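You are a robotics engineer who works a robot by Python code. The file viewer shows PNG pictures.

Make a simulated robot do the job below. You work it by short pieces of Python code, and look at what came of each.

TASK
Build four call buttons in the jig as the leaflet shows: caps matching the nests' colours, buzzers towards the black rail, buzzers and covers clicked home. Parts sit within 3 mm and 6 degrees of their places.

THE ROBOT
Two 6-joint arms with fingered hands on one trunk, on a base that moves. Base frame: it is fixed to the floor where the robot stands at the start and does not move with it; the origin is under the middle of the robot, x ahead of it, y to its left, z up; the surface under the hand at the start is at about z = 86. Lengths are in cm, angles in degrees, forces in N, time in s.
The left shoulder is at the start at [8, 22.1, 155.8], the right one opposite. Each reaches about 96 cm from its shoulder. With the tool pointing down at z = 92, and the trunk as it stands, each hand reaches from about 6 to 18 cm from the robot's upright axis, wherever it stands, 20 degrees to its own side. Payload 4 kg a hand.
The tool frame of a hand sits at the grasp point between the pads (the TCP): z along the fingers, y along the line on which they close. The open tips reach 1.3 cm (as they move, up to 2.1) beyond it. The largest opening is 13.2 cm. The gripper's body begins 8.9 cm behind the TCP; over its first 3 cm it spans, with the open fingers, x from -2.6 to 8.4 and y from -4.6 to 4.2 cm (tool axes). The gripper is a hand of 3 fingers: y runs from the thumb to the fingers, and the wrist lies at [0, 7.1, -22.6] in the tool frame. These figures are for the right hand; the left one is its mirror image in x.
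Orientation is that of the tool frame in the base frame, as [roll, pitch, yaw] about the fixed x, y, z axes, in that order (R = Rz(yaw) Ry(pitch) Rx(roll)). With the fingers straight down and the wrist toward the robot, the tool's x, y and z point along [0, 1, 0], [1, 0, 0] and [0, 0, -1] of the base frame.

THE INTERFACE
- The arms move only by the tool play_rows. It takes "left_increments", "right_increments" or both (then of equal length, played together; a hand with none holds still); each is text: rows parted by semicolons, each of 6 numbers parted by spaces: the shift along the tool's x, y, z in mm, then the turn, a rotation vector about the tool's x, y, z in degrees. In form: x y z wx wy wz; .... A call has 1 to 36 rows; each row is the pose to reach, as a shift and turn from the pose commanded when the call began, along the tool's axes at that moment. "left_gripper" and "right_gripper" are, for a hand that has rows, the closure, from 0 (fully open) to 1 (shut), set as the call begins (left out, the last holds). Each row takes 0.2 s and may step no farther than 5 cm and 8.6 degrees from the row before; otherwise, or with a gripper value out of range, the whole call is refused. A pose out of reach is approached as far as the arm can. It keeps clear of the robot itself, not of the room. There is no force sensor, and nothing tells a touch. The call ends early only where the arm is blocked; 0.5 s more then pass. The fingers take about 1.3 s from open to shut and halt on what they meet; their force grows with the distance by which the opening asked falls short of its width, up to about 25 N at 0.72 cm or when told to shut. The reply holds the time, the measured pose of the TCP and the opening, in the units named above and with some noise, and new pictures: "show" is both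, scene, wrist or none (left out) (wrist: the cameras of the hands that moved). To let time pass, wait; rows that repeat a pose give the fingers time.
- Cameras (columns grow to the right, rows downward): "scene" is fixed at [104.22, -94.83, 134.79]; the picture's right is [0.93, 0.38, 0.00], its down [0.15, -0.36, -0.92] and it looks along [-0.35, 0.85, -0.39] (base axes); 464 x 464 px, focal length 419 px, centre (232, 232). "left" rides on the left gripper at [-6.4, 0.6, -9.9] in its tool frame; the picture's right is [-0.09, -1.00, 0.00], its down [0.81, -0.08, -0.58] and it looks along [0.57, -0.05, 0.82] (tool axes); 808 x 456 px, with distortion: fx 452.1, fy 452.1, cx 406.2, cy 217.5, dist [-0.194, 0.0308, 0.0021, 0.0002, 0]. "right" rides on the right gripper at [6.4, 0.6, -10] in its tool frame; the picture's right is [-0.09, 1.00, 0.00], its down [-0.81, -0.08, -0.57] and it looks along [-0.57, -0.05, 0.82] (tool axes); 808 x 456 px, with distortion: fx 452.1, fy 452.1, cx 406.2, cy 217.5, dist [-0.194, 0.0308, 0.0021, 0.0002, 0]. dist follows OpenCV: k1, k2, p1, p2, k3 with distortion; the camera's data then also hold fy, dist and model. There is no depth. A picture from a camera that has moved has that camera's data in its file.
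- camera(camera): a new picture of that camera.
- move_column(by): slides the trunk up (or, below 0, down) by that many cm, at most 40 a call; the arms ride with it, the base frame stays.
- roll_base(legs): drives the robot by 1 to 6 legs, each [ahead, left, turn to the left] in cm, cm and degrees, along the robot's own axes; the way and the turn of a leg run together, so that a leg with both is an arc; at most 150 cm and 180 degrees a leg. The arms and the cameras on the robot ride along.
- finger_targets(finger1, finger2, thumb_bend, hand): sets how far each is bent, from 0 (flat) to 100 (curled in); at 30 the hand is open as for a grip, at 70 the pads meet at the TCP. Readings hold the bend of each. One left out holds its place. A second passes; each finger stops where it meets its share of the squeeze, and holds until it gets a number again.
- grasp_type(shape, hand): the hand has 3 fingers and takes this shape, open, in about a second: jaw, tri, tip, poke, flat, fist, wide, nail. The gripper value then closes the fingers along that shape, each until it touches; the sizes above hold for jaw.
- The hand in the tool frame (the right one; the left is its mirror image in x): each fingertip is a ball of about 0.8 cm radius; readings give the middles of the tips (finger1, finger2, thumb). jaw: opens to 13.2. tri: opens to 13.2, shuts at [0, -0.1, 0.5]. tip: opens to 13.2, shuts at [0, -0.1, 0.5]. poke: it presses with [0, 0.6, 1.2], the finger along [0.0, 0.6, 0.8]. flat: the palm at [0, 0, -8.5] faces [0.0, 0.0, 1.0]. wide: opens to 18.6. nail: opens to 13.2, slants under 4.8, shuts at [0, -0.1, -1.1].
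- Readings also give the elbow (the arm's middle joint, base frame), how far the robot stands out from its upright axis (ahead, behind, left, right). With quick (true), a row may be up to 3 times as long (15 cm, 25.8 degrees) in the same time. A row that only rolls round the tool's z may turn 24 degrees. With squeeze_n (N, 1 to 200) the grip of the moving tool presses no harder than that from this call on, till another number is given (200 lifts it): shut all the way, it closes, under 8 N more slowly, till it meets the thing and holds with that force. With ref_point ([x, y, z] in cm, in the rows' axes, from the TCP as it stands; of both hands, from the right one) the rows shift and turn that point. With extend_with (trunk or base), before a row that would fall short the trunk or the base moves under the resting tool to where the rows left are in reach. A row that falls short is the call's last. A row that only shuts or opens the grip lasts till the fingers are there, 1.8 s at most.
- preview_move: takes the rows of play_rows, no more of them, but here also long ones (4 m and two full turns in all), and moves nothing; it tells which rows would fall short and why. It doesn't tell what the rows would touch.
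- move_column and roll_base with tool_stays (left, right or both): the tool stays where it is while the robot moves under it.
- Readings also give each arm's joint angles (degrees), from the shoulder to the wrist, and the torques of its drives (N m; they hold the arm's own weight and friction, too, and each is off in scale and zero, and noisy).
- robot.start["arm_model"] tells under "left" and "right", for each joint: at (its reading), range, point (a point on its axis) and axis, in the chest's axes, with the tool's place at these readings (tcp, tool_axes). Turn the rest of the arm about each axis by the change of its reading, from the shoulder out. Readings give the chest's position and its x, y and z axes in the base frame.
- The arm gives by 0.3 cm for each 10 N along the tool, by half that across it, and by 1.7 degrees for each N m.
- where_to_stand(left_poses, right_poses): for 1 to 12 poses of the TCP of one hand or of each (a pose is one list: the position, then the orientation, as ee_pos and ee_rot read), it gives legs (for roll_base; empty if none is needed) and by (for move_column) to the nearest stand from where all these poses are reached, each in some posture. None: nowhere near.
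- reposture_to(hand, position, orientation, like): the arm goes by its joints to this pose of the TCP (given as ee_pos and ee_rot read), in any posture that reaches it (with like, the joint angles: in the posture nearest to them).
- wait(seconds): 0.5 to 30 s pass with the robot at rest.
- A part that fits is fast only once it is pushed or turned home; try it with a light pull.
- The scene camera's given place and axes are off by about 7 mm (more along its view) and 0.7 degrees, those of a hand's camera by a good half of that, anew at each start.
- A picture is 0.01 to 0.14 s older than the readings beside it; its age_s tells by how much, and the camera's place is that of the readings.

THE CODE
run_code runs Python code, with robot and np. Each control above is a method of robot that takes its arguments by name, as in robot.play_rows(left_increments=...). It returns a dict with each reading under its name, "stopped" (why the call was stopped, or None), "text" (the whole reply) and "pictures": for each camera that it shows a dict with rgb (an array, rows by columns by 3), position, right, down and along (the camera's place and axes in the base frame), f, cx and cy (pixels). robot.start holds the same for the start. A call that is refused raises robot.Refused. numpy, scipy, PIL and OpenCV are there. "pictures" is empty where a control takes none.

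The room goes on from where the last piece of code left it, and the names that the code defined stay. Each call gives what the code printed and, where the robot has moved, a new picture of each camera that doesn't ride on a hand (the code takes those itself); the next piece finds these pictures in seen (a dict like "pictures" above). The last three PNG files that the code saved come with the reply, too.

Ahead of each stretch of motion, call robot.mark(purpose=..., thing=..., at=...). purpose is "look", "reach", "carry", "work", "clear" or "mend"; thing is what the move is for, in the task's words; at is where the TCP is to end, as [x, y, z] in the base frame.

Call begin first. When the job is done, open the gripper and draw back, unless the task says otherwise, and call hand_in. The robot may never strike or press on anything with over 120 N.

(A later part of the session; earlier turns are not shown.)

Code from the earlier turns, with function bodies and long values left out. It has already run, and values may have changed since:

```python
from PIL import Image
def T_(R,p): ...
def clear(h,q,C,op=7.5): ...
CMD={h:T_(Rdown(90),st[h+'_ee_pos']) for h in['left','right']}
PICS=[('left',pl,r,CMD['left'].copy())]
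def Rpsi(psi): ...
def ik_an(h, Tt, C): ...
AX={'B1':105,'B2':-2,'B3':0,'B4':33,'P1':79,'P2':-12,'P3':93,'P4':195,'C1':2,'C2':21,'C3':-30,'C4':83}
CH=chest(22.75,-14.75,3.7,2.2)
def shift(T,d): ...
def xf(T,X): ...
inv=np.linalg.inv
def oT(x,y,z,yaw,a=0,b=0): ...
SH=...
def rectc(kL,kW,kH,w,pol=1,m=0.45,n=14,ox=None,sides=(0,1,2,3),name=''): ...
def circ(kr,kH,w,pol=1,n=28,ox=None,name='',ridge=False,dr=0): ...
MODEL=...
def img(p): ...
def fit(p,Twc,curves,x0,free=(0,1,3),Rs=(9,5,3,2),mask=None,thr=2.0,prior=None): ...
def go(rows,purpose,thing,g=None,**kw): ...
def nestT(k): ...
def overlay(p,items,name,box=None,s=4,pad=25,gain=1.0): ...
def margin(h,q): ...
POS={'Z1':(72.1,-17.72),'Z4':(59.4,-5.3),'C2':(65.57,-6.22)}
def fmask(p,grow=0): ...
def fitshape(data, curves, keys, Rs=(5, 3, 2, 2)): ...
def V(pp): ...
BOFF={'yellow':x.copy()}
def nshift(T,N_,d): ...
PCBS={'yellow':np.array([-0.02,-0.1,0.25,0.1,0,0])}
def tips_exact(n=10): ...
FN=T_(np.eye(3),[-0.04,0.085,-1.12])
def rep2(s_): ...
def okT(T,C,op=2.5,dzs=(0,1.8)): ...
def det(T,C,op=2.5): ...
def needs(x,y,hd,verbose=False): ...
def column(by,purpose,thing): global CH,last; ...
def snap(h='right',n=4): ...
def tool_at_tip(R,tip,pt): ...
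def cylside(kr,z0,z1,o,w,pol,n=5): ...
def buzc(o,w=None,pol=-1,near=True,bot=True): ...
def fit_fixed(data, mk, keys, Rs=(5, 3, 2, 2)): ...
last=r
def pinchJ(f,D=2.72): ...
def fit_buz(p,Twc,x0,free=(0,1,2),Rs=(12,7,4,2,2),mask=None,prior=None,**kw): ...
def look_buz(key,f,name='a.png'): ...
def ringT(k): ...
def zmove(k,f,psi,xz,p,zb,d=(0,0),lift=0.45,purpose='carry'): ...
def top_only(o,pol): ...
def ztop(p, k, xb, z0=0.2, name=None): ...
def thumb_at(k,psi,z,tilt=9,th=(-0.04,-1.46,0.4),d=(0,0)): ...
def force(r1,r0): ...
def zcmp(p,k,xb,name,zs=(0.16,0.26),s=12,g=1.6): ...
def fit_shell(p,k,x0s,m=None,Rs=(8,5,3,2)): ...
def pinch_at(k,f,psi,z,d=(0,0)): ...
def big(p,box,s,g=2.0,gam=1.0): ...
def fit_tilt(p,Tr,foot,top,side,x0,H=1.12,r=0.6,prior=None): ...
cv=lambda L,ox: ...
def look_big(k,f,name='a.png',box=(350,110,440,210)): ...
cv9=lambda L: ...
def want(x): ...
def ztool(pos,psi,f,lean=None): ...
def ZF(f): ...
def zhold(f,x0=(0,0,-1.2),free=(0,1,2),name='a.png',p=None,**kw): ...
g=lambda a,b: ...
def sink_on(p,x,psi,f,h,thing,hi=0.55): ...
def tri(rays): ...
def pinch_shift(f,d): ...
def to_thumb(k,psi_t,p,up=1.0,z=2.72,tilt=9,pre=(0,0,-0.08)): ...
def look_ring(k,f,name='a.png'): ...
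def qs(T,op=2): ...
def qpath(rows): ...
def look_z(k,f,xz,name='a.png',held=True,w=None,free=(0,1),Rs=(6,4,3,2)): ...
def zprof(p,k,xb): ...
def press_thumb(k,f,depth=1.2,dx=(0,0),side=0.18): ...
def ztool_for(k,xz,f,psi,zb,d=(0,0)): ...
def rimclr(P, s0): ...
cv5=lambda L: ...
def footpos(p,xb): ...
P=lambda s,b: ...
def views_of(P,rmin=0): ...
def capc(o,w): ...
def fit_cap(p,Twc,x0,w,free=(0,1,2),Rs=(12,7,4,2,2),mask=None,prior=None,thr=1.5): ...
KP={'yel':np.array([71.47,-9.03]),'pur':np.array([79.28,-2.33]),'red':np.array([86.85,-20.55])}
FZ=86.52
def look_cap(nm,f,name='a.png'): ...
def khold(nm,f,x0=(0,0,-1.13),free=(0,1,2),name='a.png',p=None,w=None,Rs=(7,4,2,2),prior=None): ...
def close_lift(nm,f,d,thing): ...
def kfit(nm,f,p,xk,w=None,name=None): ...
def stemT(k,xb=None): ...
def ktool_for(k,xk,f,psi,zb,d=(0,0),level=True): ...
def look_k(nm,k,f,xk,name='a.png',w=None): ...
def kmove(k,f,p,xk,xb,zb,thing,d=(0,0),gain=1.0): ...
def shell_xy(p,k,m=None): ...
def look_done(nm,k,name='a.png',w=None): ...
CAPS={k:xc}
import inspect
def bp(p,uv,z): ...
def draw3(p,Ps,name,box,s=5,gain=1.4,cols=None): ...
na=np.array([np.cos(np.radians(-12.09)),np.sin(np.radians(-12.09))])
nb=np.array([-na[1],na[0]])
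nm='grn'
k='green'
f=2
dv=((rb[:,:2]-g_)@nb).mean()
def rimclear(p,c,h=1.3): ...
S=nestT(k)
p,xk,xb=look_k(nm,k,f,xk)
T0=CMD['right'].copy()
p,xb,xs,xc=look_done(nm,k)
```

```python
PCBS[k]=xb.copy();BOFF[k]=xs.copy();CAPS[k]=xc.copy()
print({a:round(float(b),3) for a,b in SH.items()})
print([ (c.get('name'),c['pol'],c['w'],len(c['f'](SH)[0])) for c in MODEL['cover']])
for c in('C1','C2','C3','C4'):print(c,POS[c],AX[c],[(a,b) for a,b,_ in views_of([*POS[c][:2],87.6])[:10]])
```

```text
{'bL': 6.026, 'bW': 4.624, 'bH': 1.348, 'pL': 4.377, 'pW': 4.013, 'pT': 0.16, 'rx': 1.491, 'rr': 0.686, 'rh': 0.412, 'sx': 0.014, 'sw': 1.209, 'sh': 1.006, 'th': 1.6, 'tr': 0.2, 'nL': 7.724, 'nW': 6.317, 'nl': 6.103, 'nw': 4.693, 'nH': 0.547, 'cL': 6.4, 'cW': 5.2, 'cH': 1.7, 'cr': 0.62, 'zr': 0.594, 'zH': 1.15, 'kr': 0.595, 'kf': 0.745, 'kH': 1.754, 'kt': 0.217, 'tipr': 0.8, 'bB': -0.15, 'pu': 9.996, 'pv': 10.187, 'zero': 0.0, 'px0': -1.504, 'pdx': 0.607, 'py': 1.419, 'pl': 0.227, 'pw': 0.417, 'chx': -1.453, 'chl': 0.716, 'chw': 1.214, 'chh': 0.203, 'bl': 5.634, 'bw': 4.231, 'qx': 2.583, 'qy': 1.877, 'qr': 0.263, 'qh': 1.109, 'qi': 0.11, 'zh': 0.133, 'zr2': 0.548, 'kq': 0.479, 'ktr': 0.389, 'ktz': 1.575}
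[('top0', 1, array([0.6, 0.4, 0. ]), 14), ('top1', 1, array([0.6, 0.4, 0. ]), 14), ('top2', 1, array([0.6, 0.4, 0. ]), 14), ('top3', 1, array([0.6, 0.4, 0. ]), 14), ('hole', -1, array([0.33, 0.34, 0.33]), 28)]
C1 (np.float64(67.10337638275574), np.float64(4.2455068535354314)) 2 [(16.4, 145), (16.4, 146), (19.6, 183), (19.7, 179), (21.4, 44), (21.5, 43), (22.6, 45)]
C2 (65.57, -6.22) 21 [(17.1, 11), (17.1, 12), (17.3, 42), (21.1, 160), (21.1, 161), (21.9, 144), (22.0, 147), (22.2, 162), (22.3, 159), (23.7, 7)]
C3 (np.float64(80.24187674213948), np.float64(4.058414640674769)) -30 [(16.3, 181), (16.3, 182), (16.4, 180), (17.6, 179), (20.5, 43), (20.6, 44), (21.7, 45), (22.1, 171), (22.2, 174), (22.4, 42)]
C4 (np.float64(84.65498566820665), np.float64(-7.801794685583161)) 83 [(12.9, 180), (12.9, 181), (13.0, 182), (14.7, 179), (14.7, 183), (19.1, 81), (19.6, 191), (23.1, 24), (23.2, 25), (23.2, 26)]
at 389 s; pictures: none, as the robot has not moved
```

```python
ids=[179,183,191,145,42,159]
idg=[i for i in range(195,len(PICS)) if np.linalg.norm(PICS[i][3][:2,3]-[61.5,10.4])<1.5];print(idg)
W=Image.new('RGB',(808*2,456*3))
for j,i in enumerate([179,183,145,42,159,idg[0]]):W.paste(Image.fromarray(np.clip(img(PICS[i][1]),0,255).astype(np.uint8)),(808*(j%2),456*(j//2)))
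W.save('a.png')
```

```text
[202, 203, 204, 205, 206]
at 389 s; pictures: a.png
```

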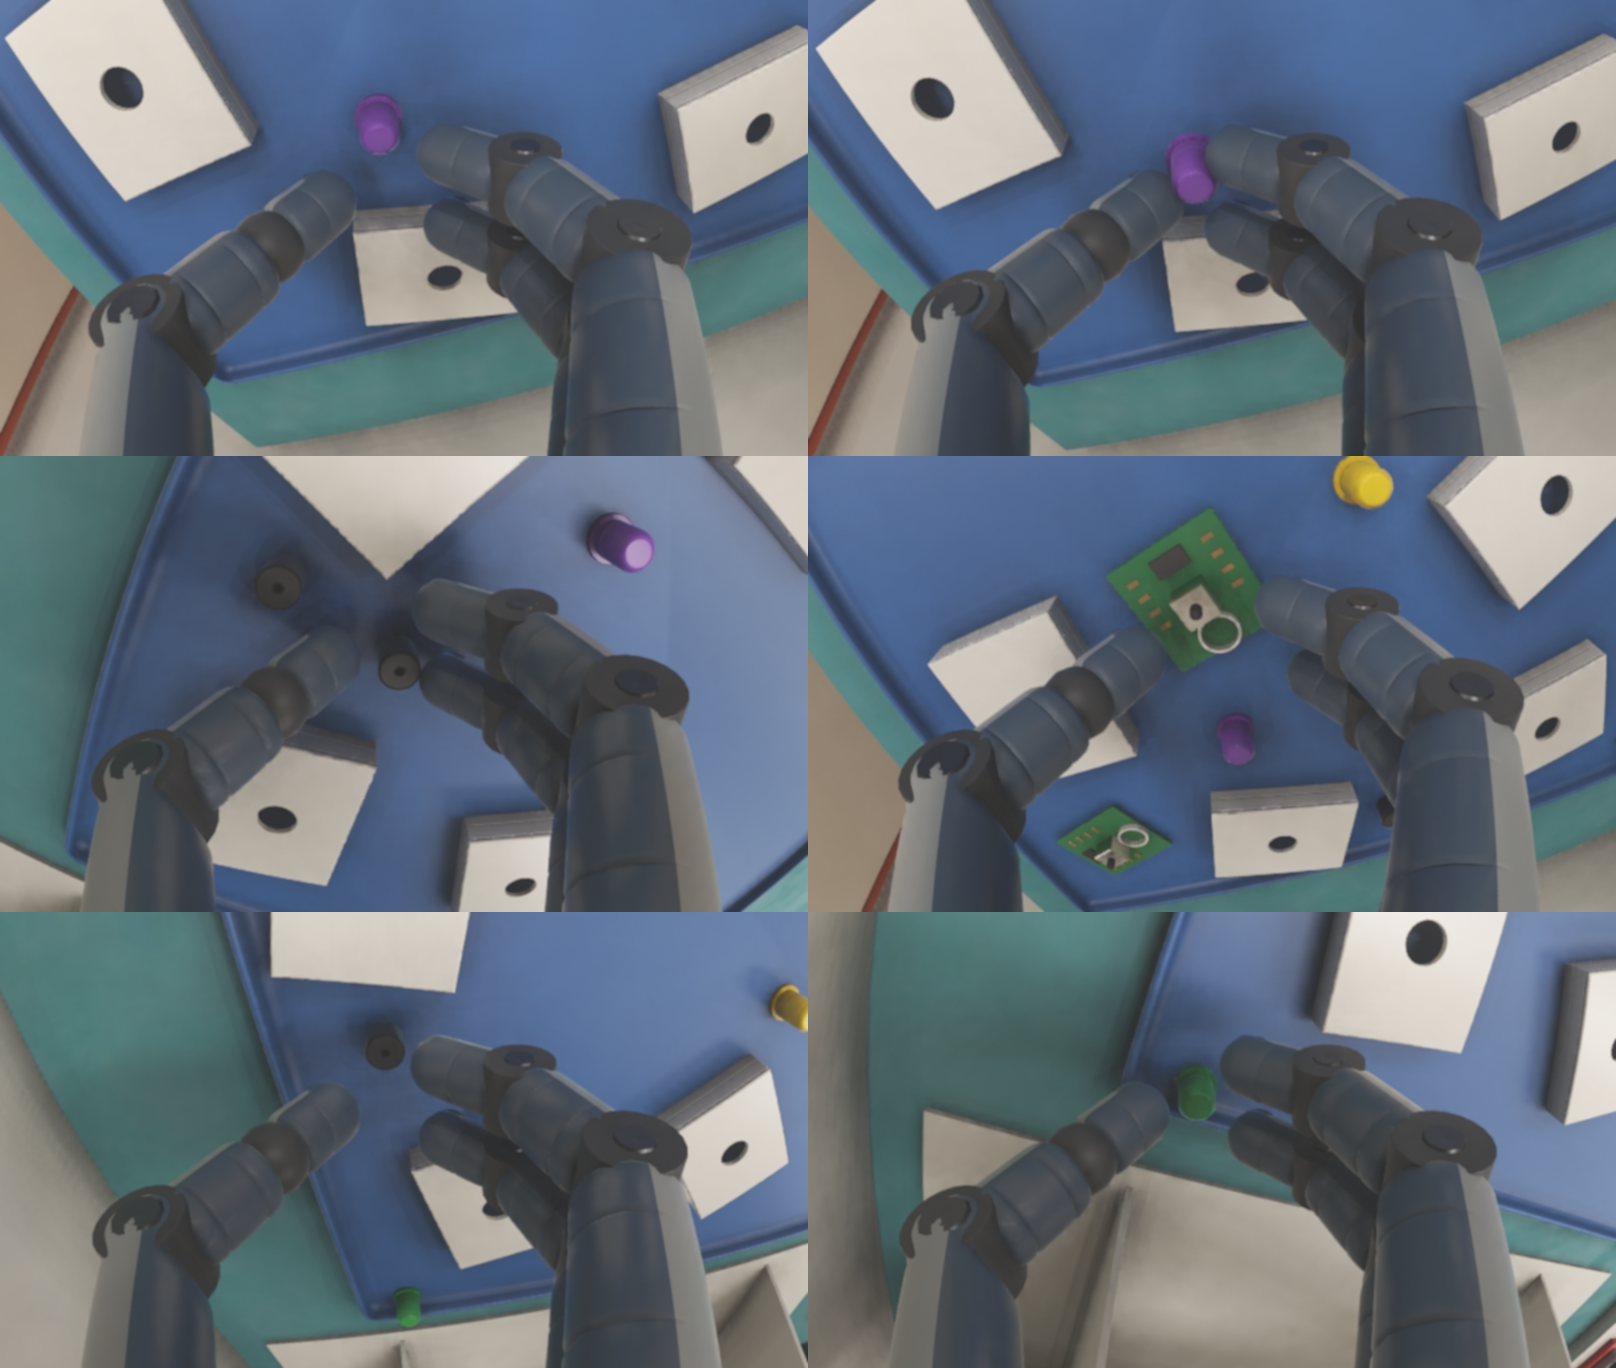

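```python
SH.update(cL=6.5,cW=5.1,cH=1.3,cr=0.66,chx0=0.0)
def facing(X_,N,cam):return ((cam-X_)*N).sum(1)>0.25*np.linalg.norm(cam-X_,axis=1)
WT=np.array([.6,.4,0.]);WB=np.array([1.,0,-1.])
def covc(bottom=True,hole=True,n=14):
    cs=rectc('cL','cW','cH',WT,1,m=0.3,n=n,name='top')
    if hole:cs+=circ('cr','cH',np.array([.33,.34,.33]),pol=-1,name='hole')
    if bottom:
        b=rectc('cL','cW','zero',WB,1,m=0.4,n=10,name='bot')
        for c in b:c['vis']=facing
        cs+=b
    return cs
COV={c:np.array([POS[c][0],POS[c][1],FZ,AX[c],0,0],float) for c in('C1','C2','C3','C4')}
CV={'C1':[179,183,145,146,202,203,159,44],'C2':[42,159,160,144,202,11],'C3':[179,181,42,43,44,171],'C4':[179,180,183,191,81,42]}
res={}
for c in CV:
    ims=[]
    for i in CV[c]:
        q=PICS[i][1]
        x_,obs,q_=fit(q,V(q),covc(False),COV[c],free=(0,1,3),Rs=(16,10,6,3,2),mask=fmask(q,3),thr=4)
        print(c,i,x_[[0,1,3]],q_);res[c,i]=x_
        ims.append(overlay(q,[(inv(V(q))@oT(*x_),covc(),obs)],None,s=2))
    if c in('C1','C4'):
        W=Image.new('RGB',(1800,1100));xx=yy=0;hh=0
        for im in ims:
            if xx+im.width>1800:xx=0;yy+=hh;hh=0
            W.paste(im,(xx,yy));xx+=im.width;hh=max(hh,im.height)
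        W.save('a.png' if c=='C1' else 'b.png')
```

```text
C1 179 [67.21  4.08  0.48] (59, 0.28, 0.98)
C1 183 [67.21  4.17  0.55] (59, 0.17, 0.98)
C1 145 [67.    4.21  0.64] (58, 0.15, 0.98)
C1 146 [67.06  4.26  0.62] (54, 0.19, 1.0)
C1 202 [67.07  4.17  0.58] (60, 0.22, 0.87)
C1 203 [67.11  4.26  0.48] (49, 0.23, 0.63)
C1 159 [67.1   4.25  0.59] (26, 0.07, 0.96)
C1 44 [67.08  4.28  0.99] (45, 0.14, 0.73)
C2 42 [65.54 -6.28 19.92] (48, 0.18, 0.94)
C2 159 [65.62 -6.23 19.97] (67, 0.12, 0.97)
C2 160 [65.61 -6.33 19.81] (62, 0.15, 0.81)
C2 144 [65.69 -6.23 19.82] (60, 0.16, 1.0)
C2 202 [65.61 -6.32 19.8 ] (25, 0.07, 1.0)
C2 11 [65.58 -6.12 20.03] (48, 0.17, 0.81)
C3 179 [ 80.34   4.06 -27.47] (57, 0.11, 0.98)
C3 181 [ 80.32   4.18 -27.27] (60, 0.22, 0.92)
C3 42 [ 80.18   4.22 -27.28] (79, 0.32, 0.89)
C3 43 [ 80.36   4.3  -27.47] (59, 0.28, 0.86)
C3 44 [ 80.32   4.25 -27.52] (57, 0.26, 0.82)
C3 171 [ 80.23   4.11 -27.35] (62, 0.21, 0.81)
C4 179 [84.74 -7.86 80.81] (68, 0.13, 0.91)
C4 180 [84.79 -7.75 80.84] (59, 0.38, 0.88)
C4 183 [84.71 -7.7  80.97] (72, 0.26, 0.92)
C4 191 [84.73 -7.73 80.96] (59, 0.21, 0.98)
C4 81 [84.65 -7.71 80.73] (56, 0.18, 1.0)
C4 42 [84.56 -8.12 80.97] (26, 0.12, 1.0)
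at 389 s; pictures: a.png, b.png
```

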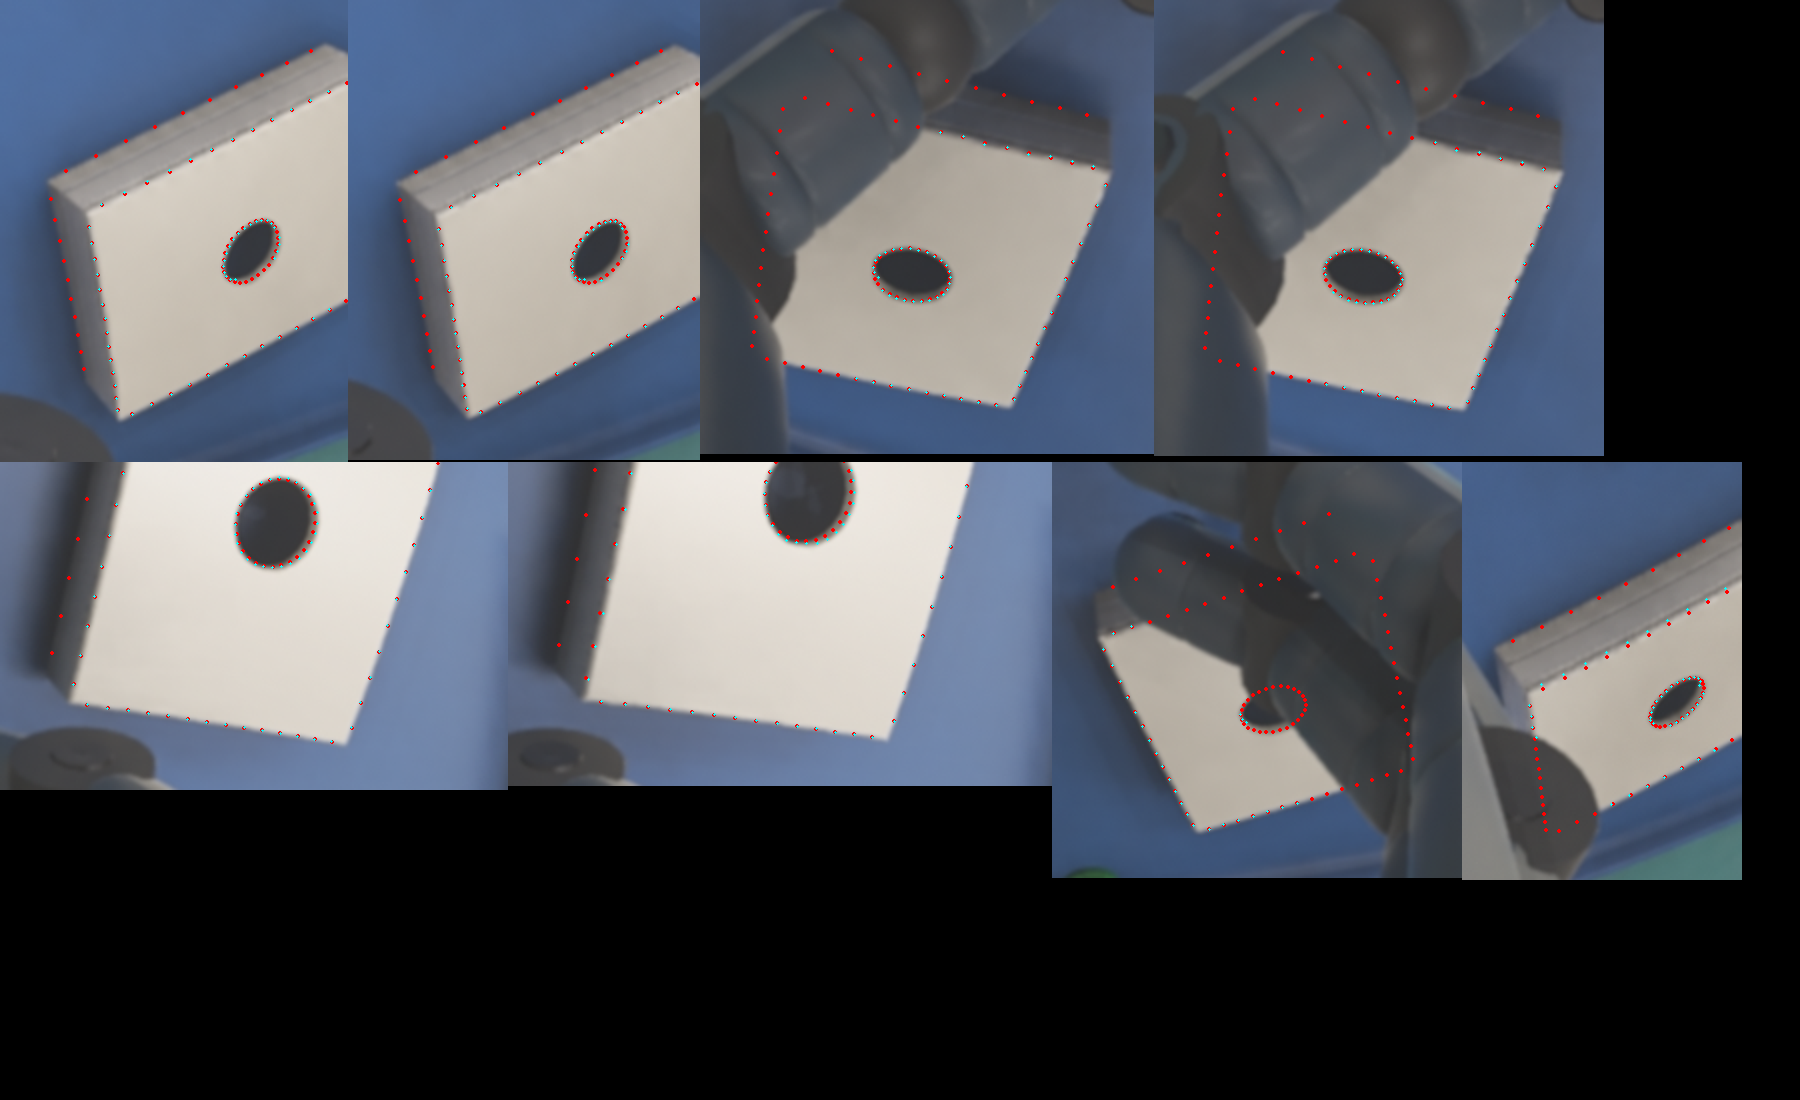

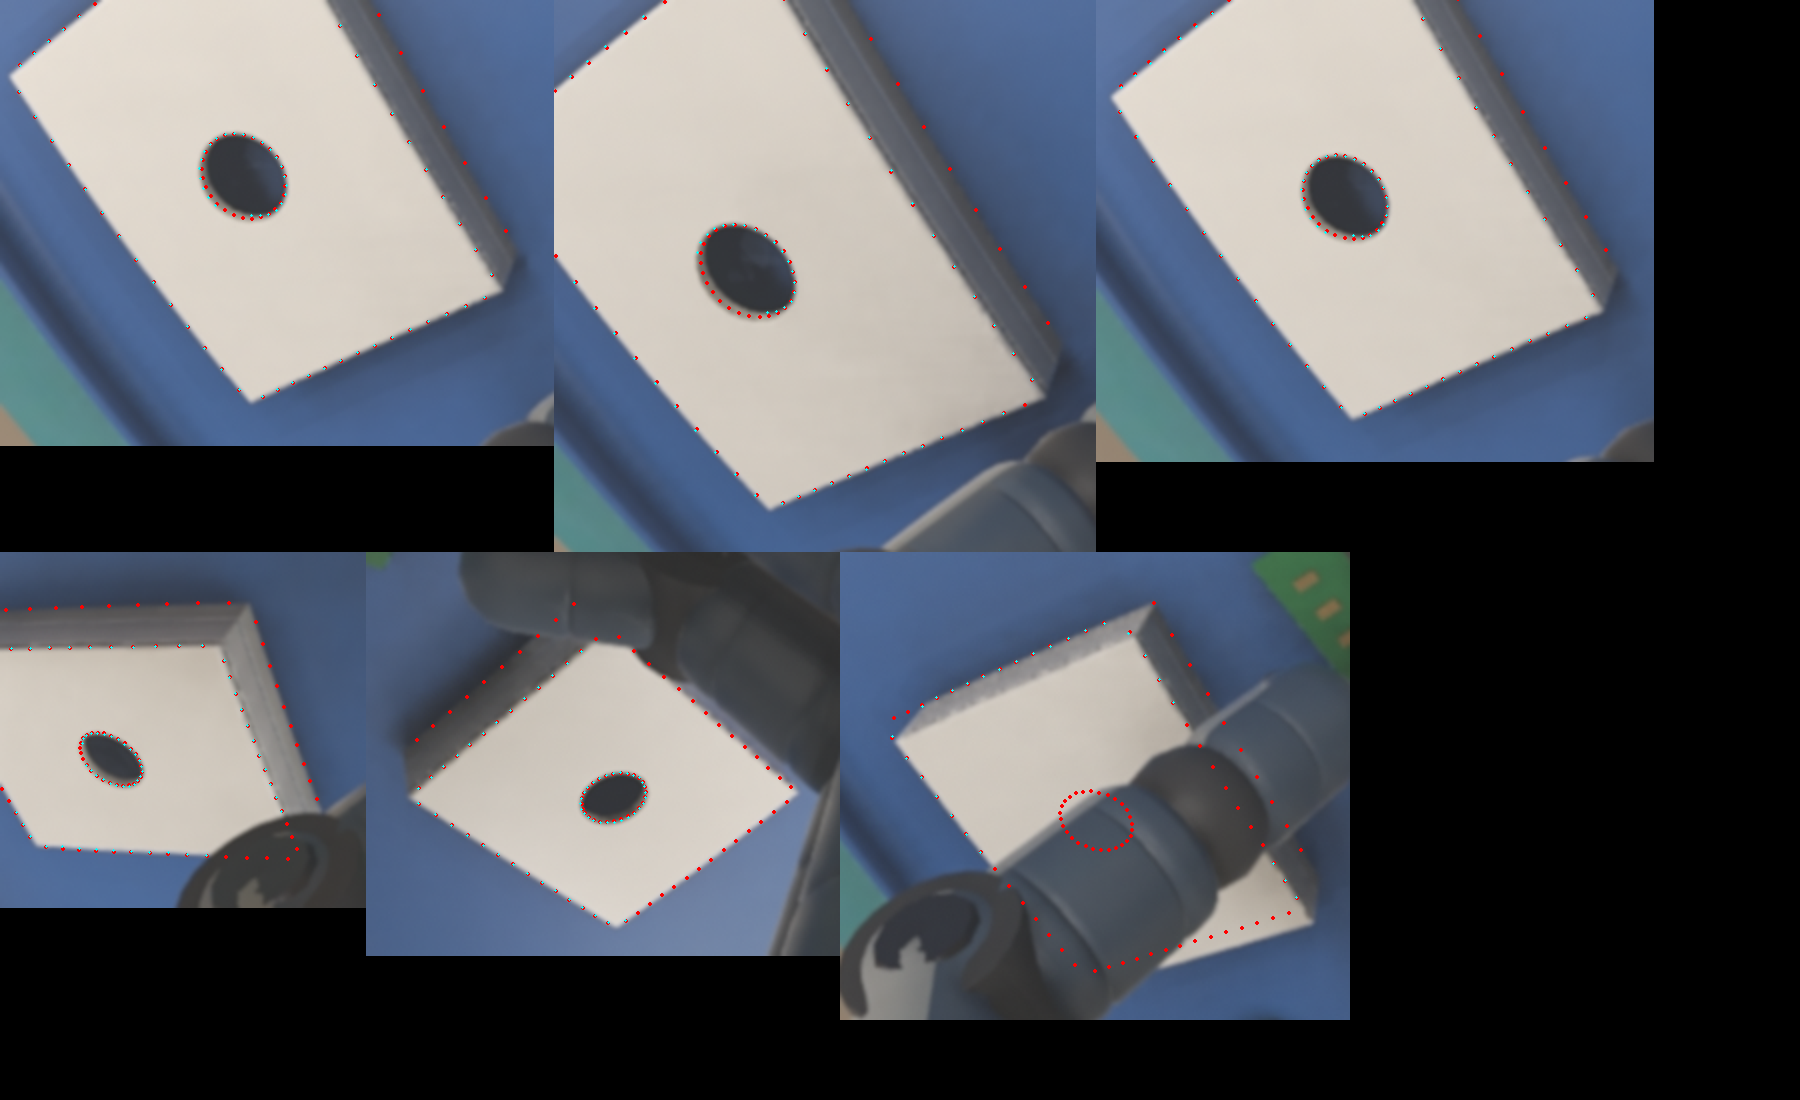

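```python
import os
print(sorted(os.listdir('.')))
print([(i,h) for i,(h,_,_,_) in enumerate(PICS) if h!='right'])
data=[(PICS[i][1],V(PICS[i][1]),res[c,i],fmask(PICS[i][1],3)) for c,i in [('C1',179),('C1',183),('C1',145),('C1',202),('C2',159),('C2',144),('C2',42),('C3',179),('C3',42),('C4',179),('C4',180),('C4',183),('C4',191),('C4',81)]]
old=dict(SH)
xs_,ob=fitshape(data,covc(),['cL','cW','cH','cr'],Rs=(3,2,2));print(np.array(xs_)[:,:4])
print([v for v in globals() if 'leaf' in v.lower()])
```

```text
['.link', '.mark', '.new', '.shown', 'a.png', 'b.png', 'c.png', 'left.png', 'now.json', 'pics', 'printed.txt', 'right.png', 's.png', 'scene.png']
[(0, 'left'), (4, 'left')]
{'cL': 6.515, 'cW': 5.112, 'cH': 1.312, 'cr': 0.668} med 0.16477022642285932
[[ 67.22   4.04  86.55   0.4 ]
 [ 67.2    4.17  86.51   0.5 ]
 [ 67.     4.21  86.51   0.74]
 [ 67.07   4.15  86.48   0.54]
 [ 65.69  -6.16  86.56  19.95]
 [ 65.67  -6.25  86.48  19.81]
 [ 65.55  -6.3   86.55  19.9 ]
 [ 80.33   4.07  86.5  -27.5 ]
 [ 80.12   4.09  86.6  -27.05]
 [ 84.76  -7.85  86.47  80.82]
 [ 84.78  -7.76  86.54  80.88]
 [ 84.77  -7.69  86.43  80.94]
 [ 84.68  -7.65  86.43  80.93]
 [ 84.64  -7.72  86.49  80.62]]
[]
at 389 s; pictures: none, as the robot has not moved
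```

```python
print(os.listdir('pics')[:20])
W=Image.new('RGB',(808*2,456*3))
for j in range(6):
    q=PICS[j][1];W.paste(Image.fromarray(np.clip(q['rgb'],0,255).astype(np.uint8)),(808*(j%2),456*(j//2)))
W.save('a.png')
```

```text
['2211_right.json', '213_right.png', '1583_right.json', '738_right.png', '1644_right.json', '1630_right.json', '222_right.json', '1838_right.png', '459_right.png', '001_scene.png', '371_right.json', '2371_right.json', '1434_right.png', '1095_right.json', '1495_right.json', '1750_right.json', '1658_scene.png', '909_right.json', '1739_right.json', '1942_right.png']
at 389 s; pictures: a.png
```

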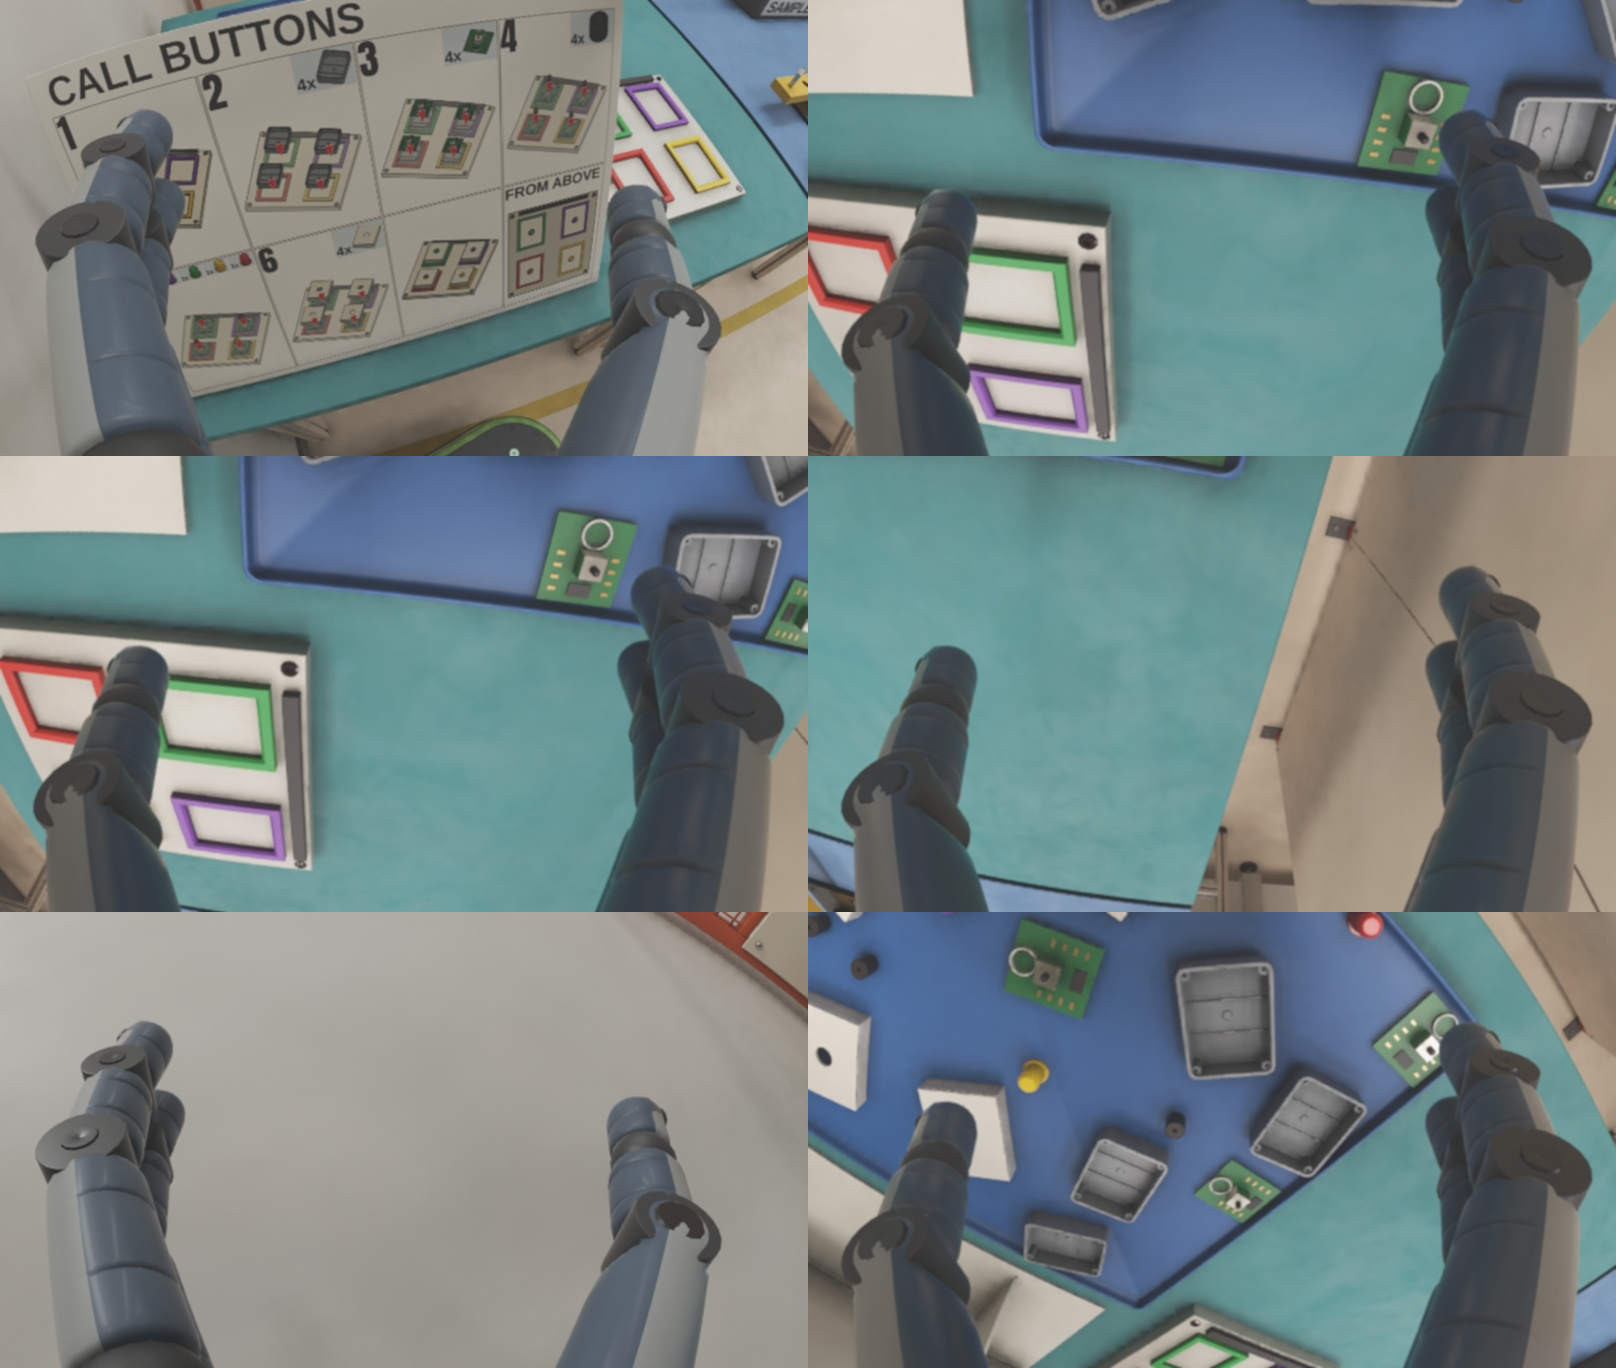

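```python
q=PICS[0][1];I=q.get('f32',q['rgb'])
im=Image.fromarray(np.clip((np.array(I,float)-40)*2.0,0,255).astype(np.uint8)).crop((270,170,620,370)).resize((1750,1000),Image.LANCZOS);im.save('a.png')
```

```text
at 389 s; pictures: a.png
```

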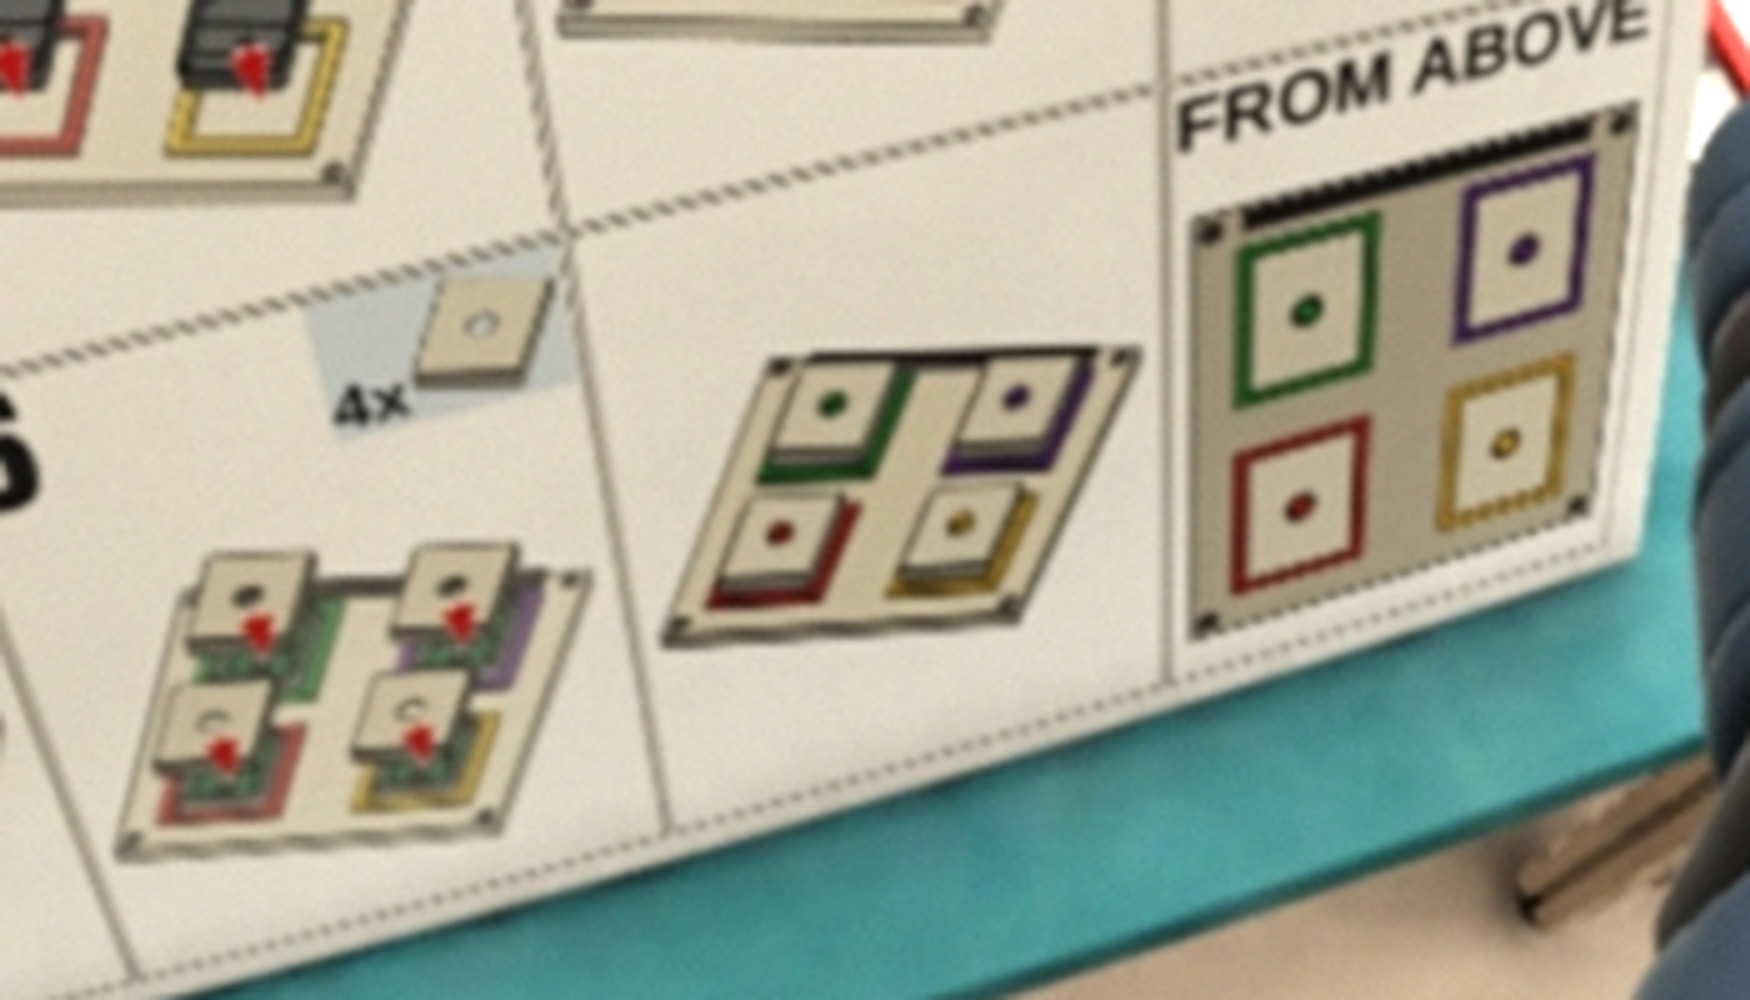

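```python
SH.update(cL=6.51,cW=5.11,cH=1.31,cr=0.67)
COV={'C1':np.array([67.13,4.18,FZ,0.55,0,0]),'C2':np.array([65.62,-6.25,FZ,19.9,0,0]),'C3':np.array([80.3,4.15,FZ,-27.4,0,0]),'C4':np.array([84.73,-7.74,FZ,80.85,0,0])}
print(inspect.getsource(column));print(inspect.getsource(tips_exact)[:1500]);print(FN)
def qs2(T,dz,op=4):
    C=CH.copy();C[2,3]+=dz;q=ik_an('right',T,C)
    return 'none'.ljust(42) if q is None else 'm%3.0f c%4.1f J1 %4.0f J2 %4.0f J6 %4.0f J7 %4.0f'%(margin('right',q),clear('right',q,C,op),q[0],q[1],q[5],q[6])
rimF=(np.array([87.88,-20.26]),na);rimS=(KP['grn']+dv*nb,nb)
for c,x_ in COV.items():
    for a in(-90,90,0,180):
        ps=(x_[3]+a+180)%360-180;hw=(SH['cW'] if abs(a)==90 else SH['cL'])/2+0.8
        T=T_(Rpsi(ps),[x_[0],x_[1],FZ+1.5]);tp=xf(T,np.array([(1.2,hw,.5),(-1.2,hw,.5),(0,-hw,.4)]))
        rc=min(((r0-tp[:,:2])@n_).min() for r0,n_ in(rimF,rimS))
        print(c,'W' if abs(a)==90 else 'L','%4.0f'%ps,'rim %.1f'%rc,qs2(T,0),'|',qs2(T,-5),'|',qs2(T,-10))
for k_ in('green','red','purple','yellow'):
    for ps in(-102.1,77.9,-12.1,167.9):
        T=T_(Rpsi(ps),nestT(k_)[:3,3]+[0,0,2.5]);print(k_.ljust(7),'%4.0f'%ps,qs2(T,0),'|',qs2(T,-5),'|',qs2(T,-10))
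```

```text
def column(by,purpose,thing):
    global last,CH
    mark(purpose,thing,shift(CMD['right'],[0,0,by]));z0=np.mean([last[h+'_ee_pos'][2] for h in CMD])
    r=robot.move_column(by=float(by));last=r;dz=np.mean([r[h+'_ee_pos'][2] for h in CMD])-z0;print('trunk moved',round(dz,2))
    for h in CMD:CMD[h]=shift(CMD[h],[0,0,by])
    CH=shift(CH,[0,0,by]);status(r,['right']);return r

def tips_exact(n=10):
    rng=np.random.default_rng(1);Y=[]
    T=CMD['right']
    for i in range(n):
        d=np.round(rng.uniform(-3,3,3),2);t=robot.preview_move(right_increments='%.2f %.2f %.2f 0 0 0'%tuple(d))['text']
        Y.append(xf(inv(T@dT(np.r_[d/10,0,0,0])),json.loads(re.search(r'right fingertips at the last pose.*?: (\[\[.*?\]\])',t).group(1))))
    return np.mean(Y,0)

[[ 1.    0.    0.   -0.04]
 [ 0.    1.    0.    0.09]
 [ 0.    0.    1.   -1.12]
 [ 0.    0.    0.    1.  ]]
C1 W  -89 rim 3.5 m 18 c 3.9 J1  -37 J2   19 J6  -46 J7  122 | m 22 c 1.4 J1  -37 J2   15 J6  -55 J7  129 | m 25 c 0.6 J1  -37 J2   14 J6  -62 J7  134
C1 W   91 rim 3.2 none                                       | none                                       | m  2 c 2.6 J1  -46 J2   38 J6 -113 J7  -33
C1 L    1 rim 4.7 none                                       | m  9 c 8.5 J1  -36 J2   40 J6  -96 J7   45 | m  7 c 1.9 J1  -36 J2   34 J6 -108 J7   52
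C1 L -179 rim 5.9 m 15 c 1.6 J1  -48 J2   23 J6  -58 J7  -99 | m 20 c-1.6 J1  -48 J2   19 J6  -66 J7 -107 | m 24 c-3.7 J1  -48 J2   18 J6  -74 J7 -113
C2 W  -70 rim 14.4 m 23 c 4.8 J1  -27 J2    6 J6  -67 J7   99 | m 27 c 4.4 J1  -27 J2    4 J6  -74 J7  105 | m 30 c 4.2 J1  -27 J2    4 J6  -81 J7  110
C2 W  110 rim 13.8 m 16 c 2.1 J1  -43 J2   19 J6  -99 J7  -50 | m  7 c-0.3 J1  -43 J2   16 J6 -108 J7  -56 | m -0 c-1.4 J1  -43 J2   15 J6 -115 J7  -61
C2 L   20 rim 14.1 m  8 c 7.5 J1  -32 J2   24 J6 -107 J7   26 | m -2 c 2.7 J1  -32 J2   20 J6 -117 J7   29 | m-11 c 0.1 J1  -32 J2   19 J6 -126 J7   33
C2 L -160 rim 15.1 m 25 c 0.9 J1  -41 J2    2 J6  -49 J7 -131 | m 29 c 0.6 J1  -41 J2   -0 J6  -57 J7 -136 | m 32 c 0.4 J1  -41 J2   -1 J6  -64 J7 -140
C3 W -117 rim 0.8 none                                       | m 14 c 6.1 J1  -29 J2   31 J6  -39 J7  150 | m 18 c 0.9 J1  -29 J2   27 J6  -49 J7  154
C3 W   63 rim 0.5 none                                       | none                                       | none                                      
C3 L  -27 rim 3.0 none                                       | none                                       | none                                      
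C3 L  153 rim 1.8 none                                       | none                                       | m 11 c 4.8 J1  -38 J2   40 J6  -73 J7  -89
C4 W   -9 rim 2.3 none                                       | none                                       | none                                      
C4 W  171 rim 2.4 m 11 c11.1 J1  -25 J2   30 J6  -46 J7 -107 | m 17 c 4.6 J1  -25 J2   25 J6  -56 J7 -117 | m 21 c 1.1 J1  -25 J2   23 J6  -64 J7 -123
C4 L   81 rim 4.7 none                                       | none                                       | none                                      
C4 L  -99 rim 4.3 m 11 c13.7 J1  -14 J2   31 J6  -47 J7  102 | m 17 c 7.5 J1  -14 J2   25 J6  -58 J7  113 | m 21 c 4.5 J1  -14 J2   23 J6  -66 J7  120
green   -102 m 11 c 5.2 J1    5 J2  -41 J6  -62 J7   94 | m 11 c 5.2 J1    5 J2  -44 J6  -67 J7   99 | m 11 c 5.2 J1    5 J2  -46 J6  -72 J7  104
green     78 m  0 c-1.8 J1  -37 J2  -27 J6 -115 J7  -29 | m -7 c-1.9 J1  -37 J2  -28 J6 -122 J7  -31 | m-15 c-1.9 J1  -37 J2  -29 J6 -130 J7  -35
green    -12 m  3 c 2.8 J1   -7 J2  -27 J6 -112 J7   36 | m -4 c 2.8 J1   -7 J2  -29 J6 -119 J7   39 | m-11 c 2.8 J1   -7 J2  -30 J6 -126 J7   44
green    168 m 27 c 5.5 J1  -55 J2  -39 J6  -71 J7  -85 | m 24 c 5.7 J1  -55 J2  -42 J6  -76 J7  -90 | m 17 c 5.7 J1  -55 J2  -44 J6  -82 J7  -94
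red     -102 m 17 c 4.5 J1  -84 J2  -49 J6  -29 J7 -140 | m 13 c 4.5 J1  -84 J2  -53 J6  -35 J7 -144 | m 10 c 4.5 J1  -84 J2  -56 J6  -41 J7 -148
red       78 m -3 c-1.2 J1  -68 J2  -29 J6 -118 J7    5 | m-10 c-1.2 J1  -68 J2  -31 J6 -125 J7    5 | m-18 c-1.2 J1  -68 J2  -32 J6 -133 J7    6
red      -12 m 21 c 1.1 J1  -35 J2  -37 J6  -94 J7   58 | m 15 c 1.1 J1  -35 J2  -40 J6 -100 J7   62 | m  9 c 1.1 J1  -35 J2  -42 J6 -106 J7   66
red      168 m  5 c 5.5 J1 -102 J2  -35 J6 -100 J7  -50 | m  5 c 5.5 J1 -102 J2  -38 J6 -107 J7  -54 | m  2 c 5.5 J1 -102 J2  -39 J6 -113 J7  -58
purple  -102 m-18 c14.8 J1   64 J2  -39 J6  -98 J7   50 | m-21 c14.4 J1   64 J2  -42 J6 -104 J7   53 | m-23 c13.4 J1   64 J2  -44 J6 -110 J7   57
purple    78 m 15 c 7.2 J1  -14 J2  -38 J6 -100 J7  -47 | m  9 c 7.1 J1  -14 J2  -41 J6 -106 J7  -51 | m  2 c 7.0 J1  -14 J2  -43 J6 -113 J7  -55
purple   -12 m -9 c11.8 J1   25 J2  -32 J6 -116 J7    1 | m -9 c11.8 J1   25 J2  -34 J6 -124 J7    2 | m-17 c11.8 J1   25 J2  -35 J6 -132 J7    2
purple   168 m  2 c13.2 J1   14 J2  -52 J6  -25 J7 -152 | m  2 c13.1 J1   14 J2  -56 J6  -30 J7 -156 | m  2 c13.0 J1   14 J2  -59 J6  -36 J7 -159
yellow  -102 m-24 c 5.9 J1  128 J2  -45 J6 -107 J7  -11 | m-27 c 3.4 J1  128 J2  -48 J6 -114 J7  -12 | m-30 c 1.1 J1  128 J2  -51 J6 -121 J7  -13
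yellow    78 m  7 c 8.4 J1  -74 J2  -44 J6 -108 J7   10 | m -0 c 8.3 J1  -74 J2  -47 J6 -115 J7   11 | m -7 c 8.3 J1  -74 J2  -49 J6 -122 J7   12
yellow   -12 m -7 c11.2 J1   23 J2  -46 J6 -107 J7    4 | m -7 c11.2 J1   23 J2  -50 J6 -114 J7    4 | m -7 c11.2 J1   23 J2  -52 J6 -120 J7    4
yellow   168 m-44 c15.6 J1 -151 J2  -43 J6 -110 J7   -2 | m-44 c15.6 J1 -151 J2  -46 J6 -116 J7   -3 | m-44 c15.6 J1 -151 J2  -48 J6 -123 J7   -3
at 389 s; pictures: none, as the robot has not moved
```

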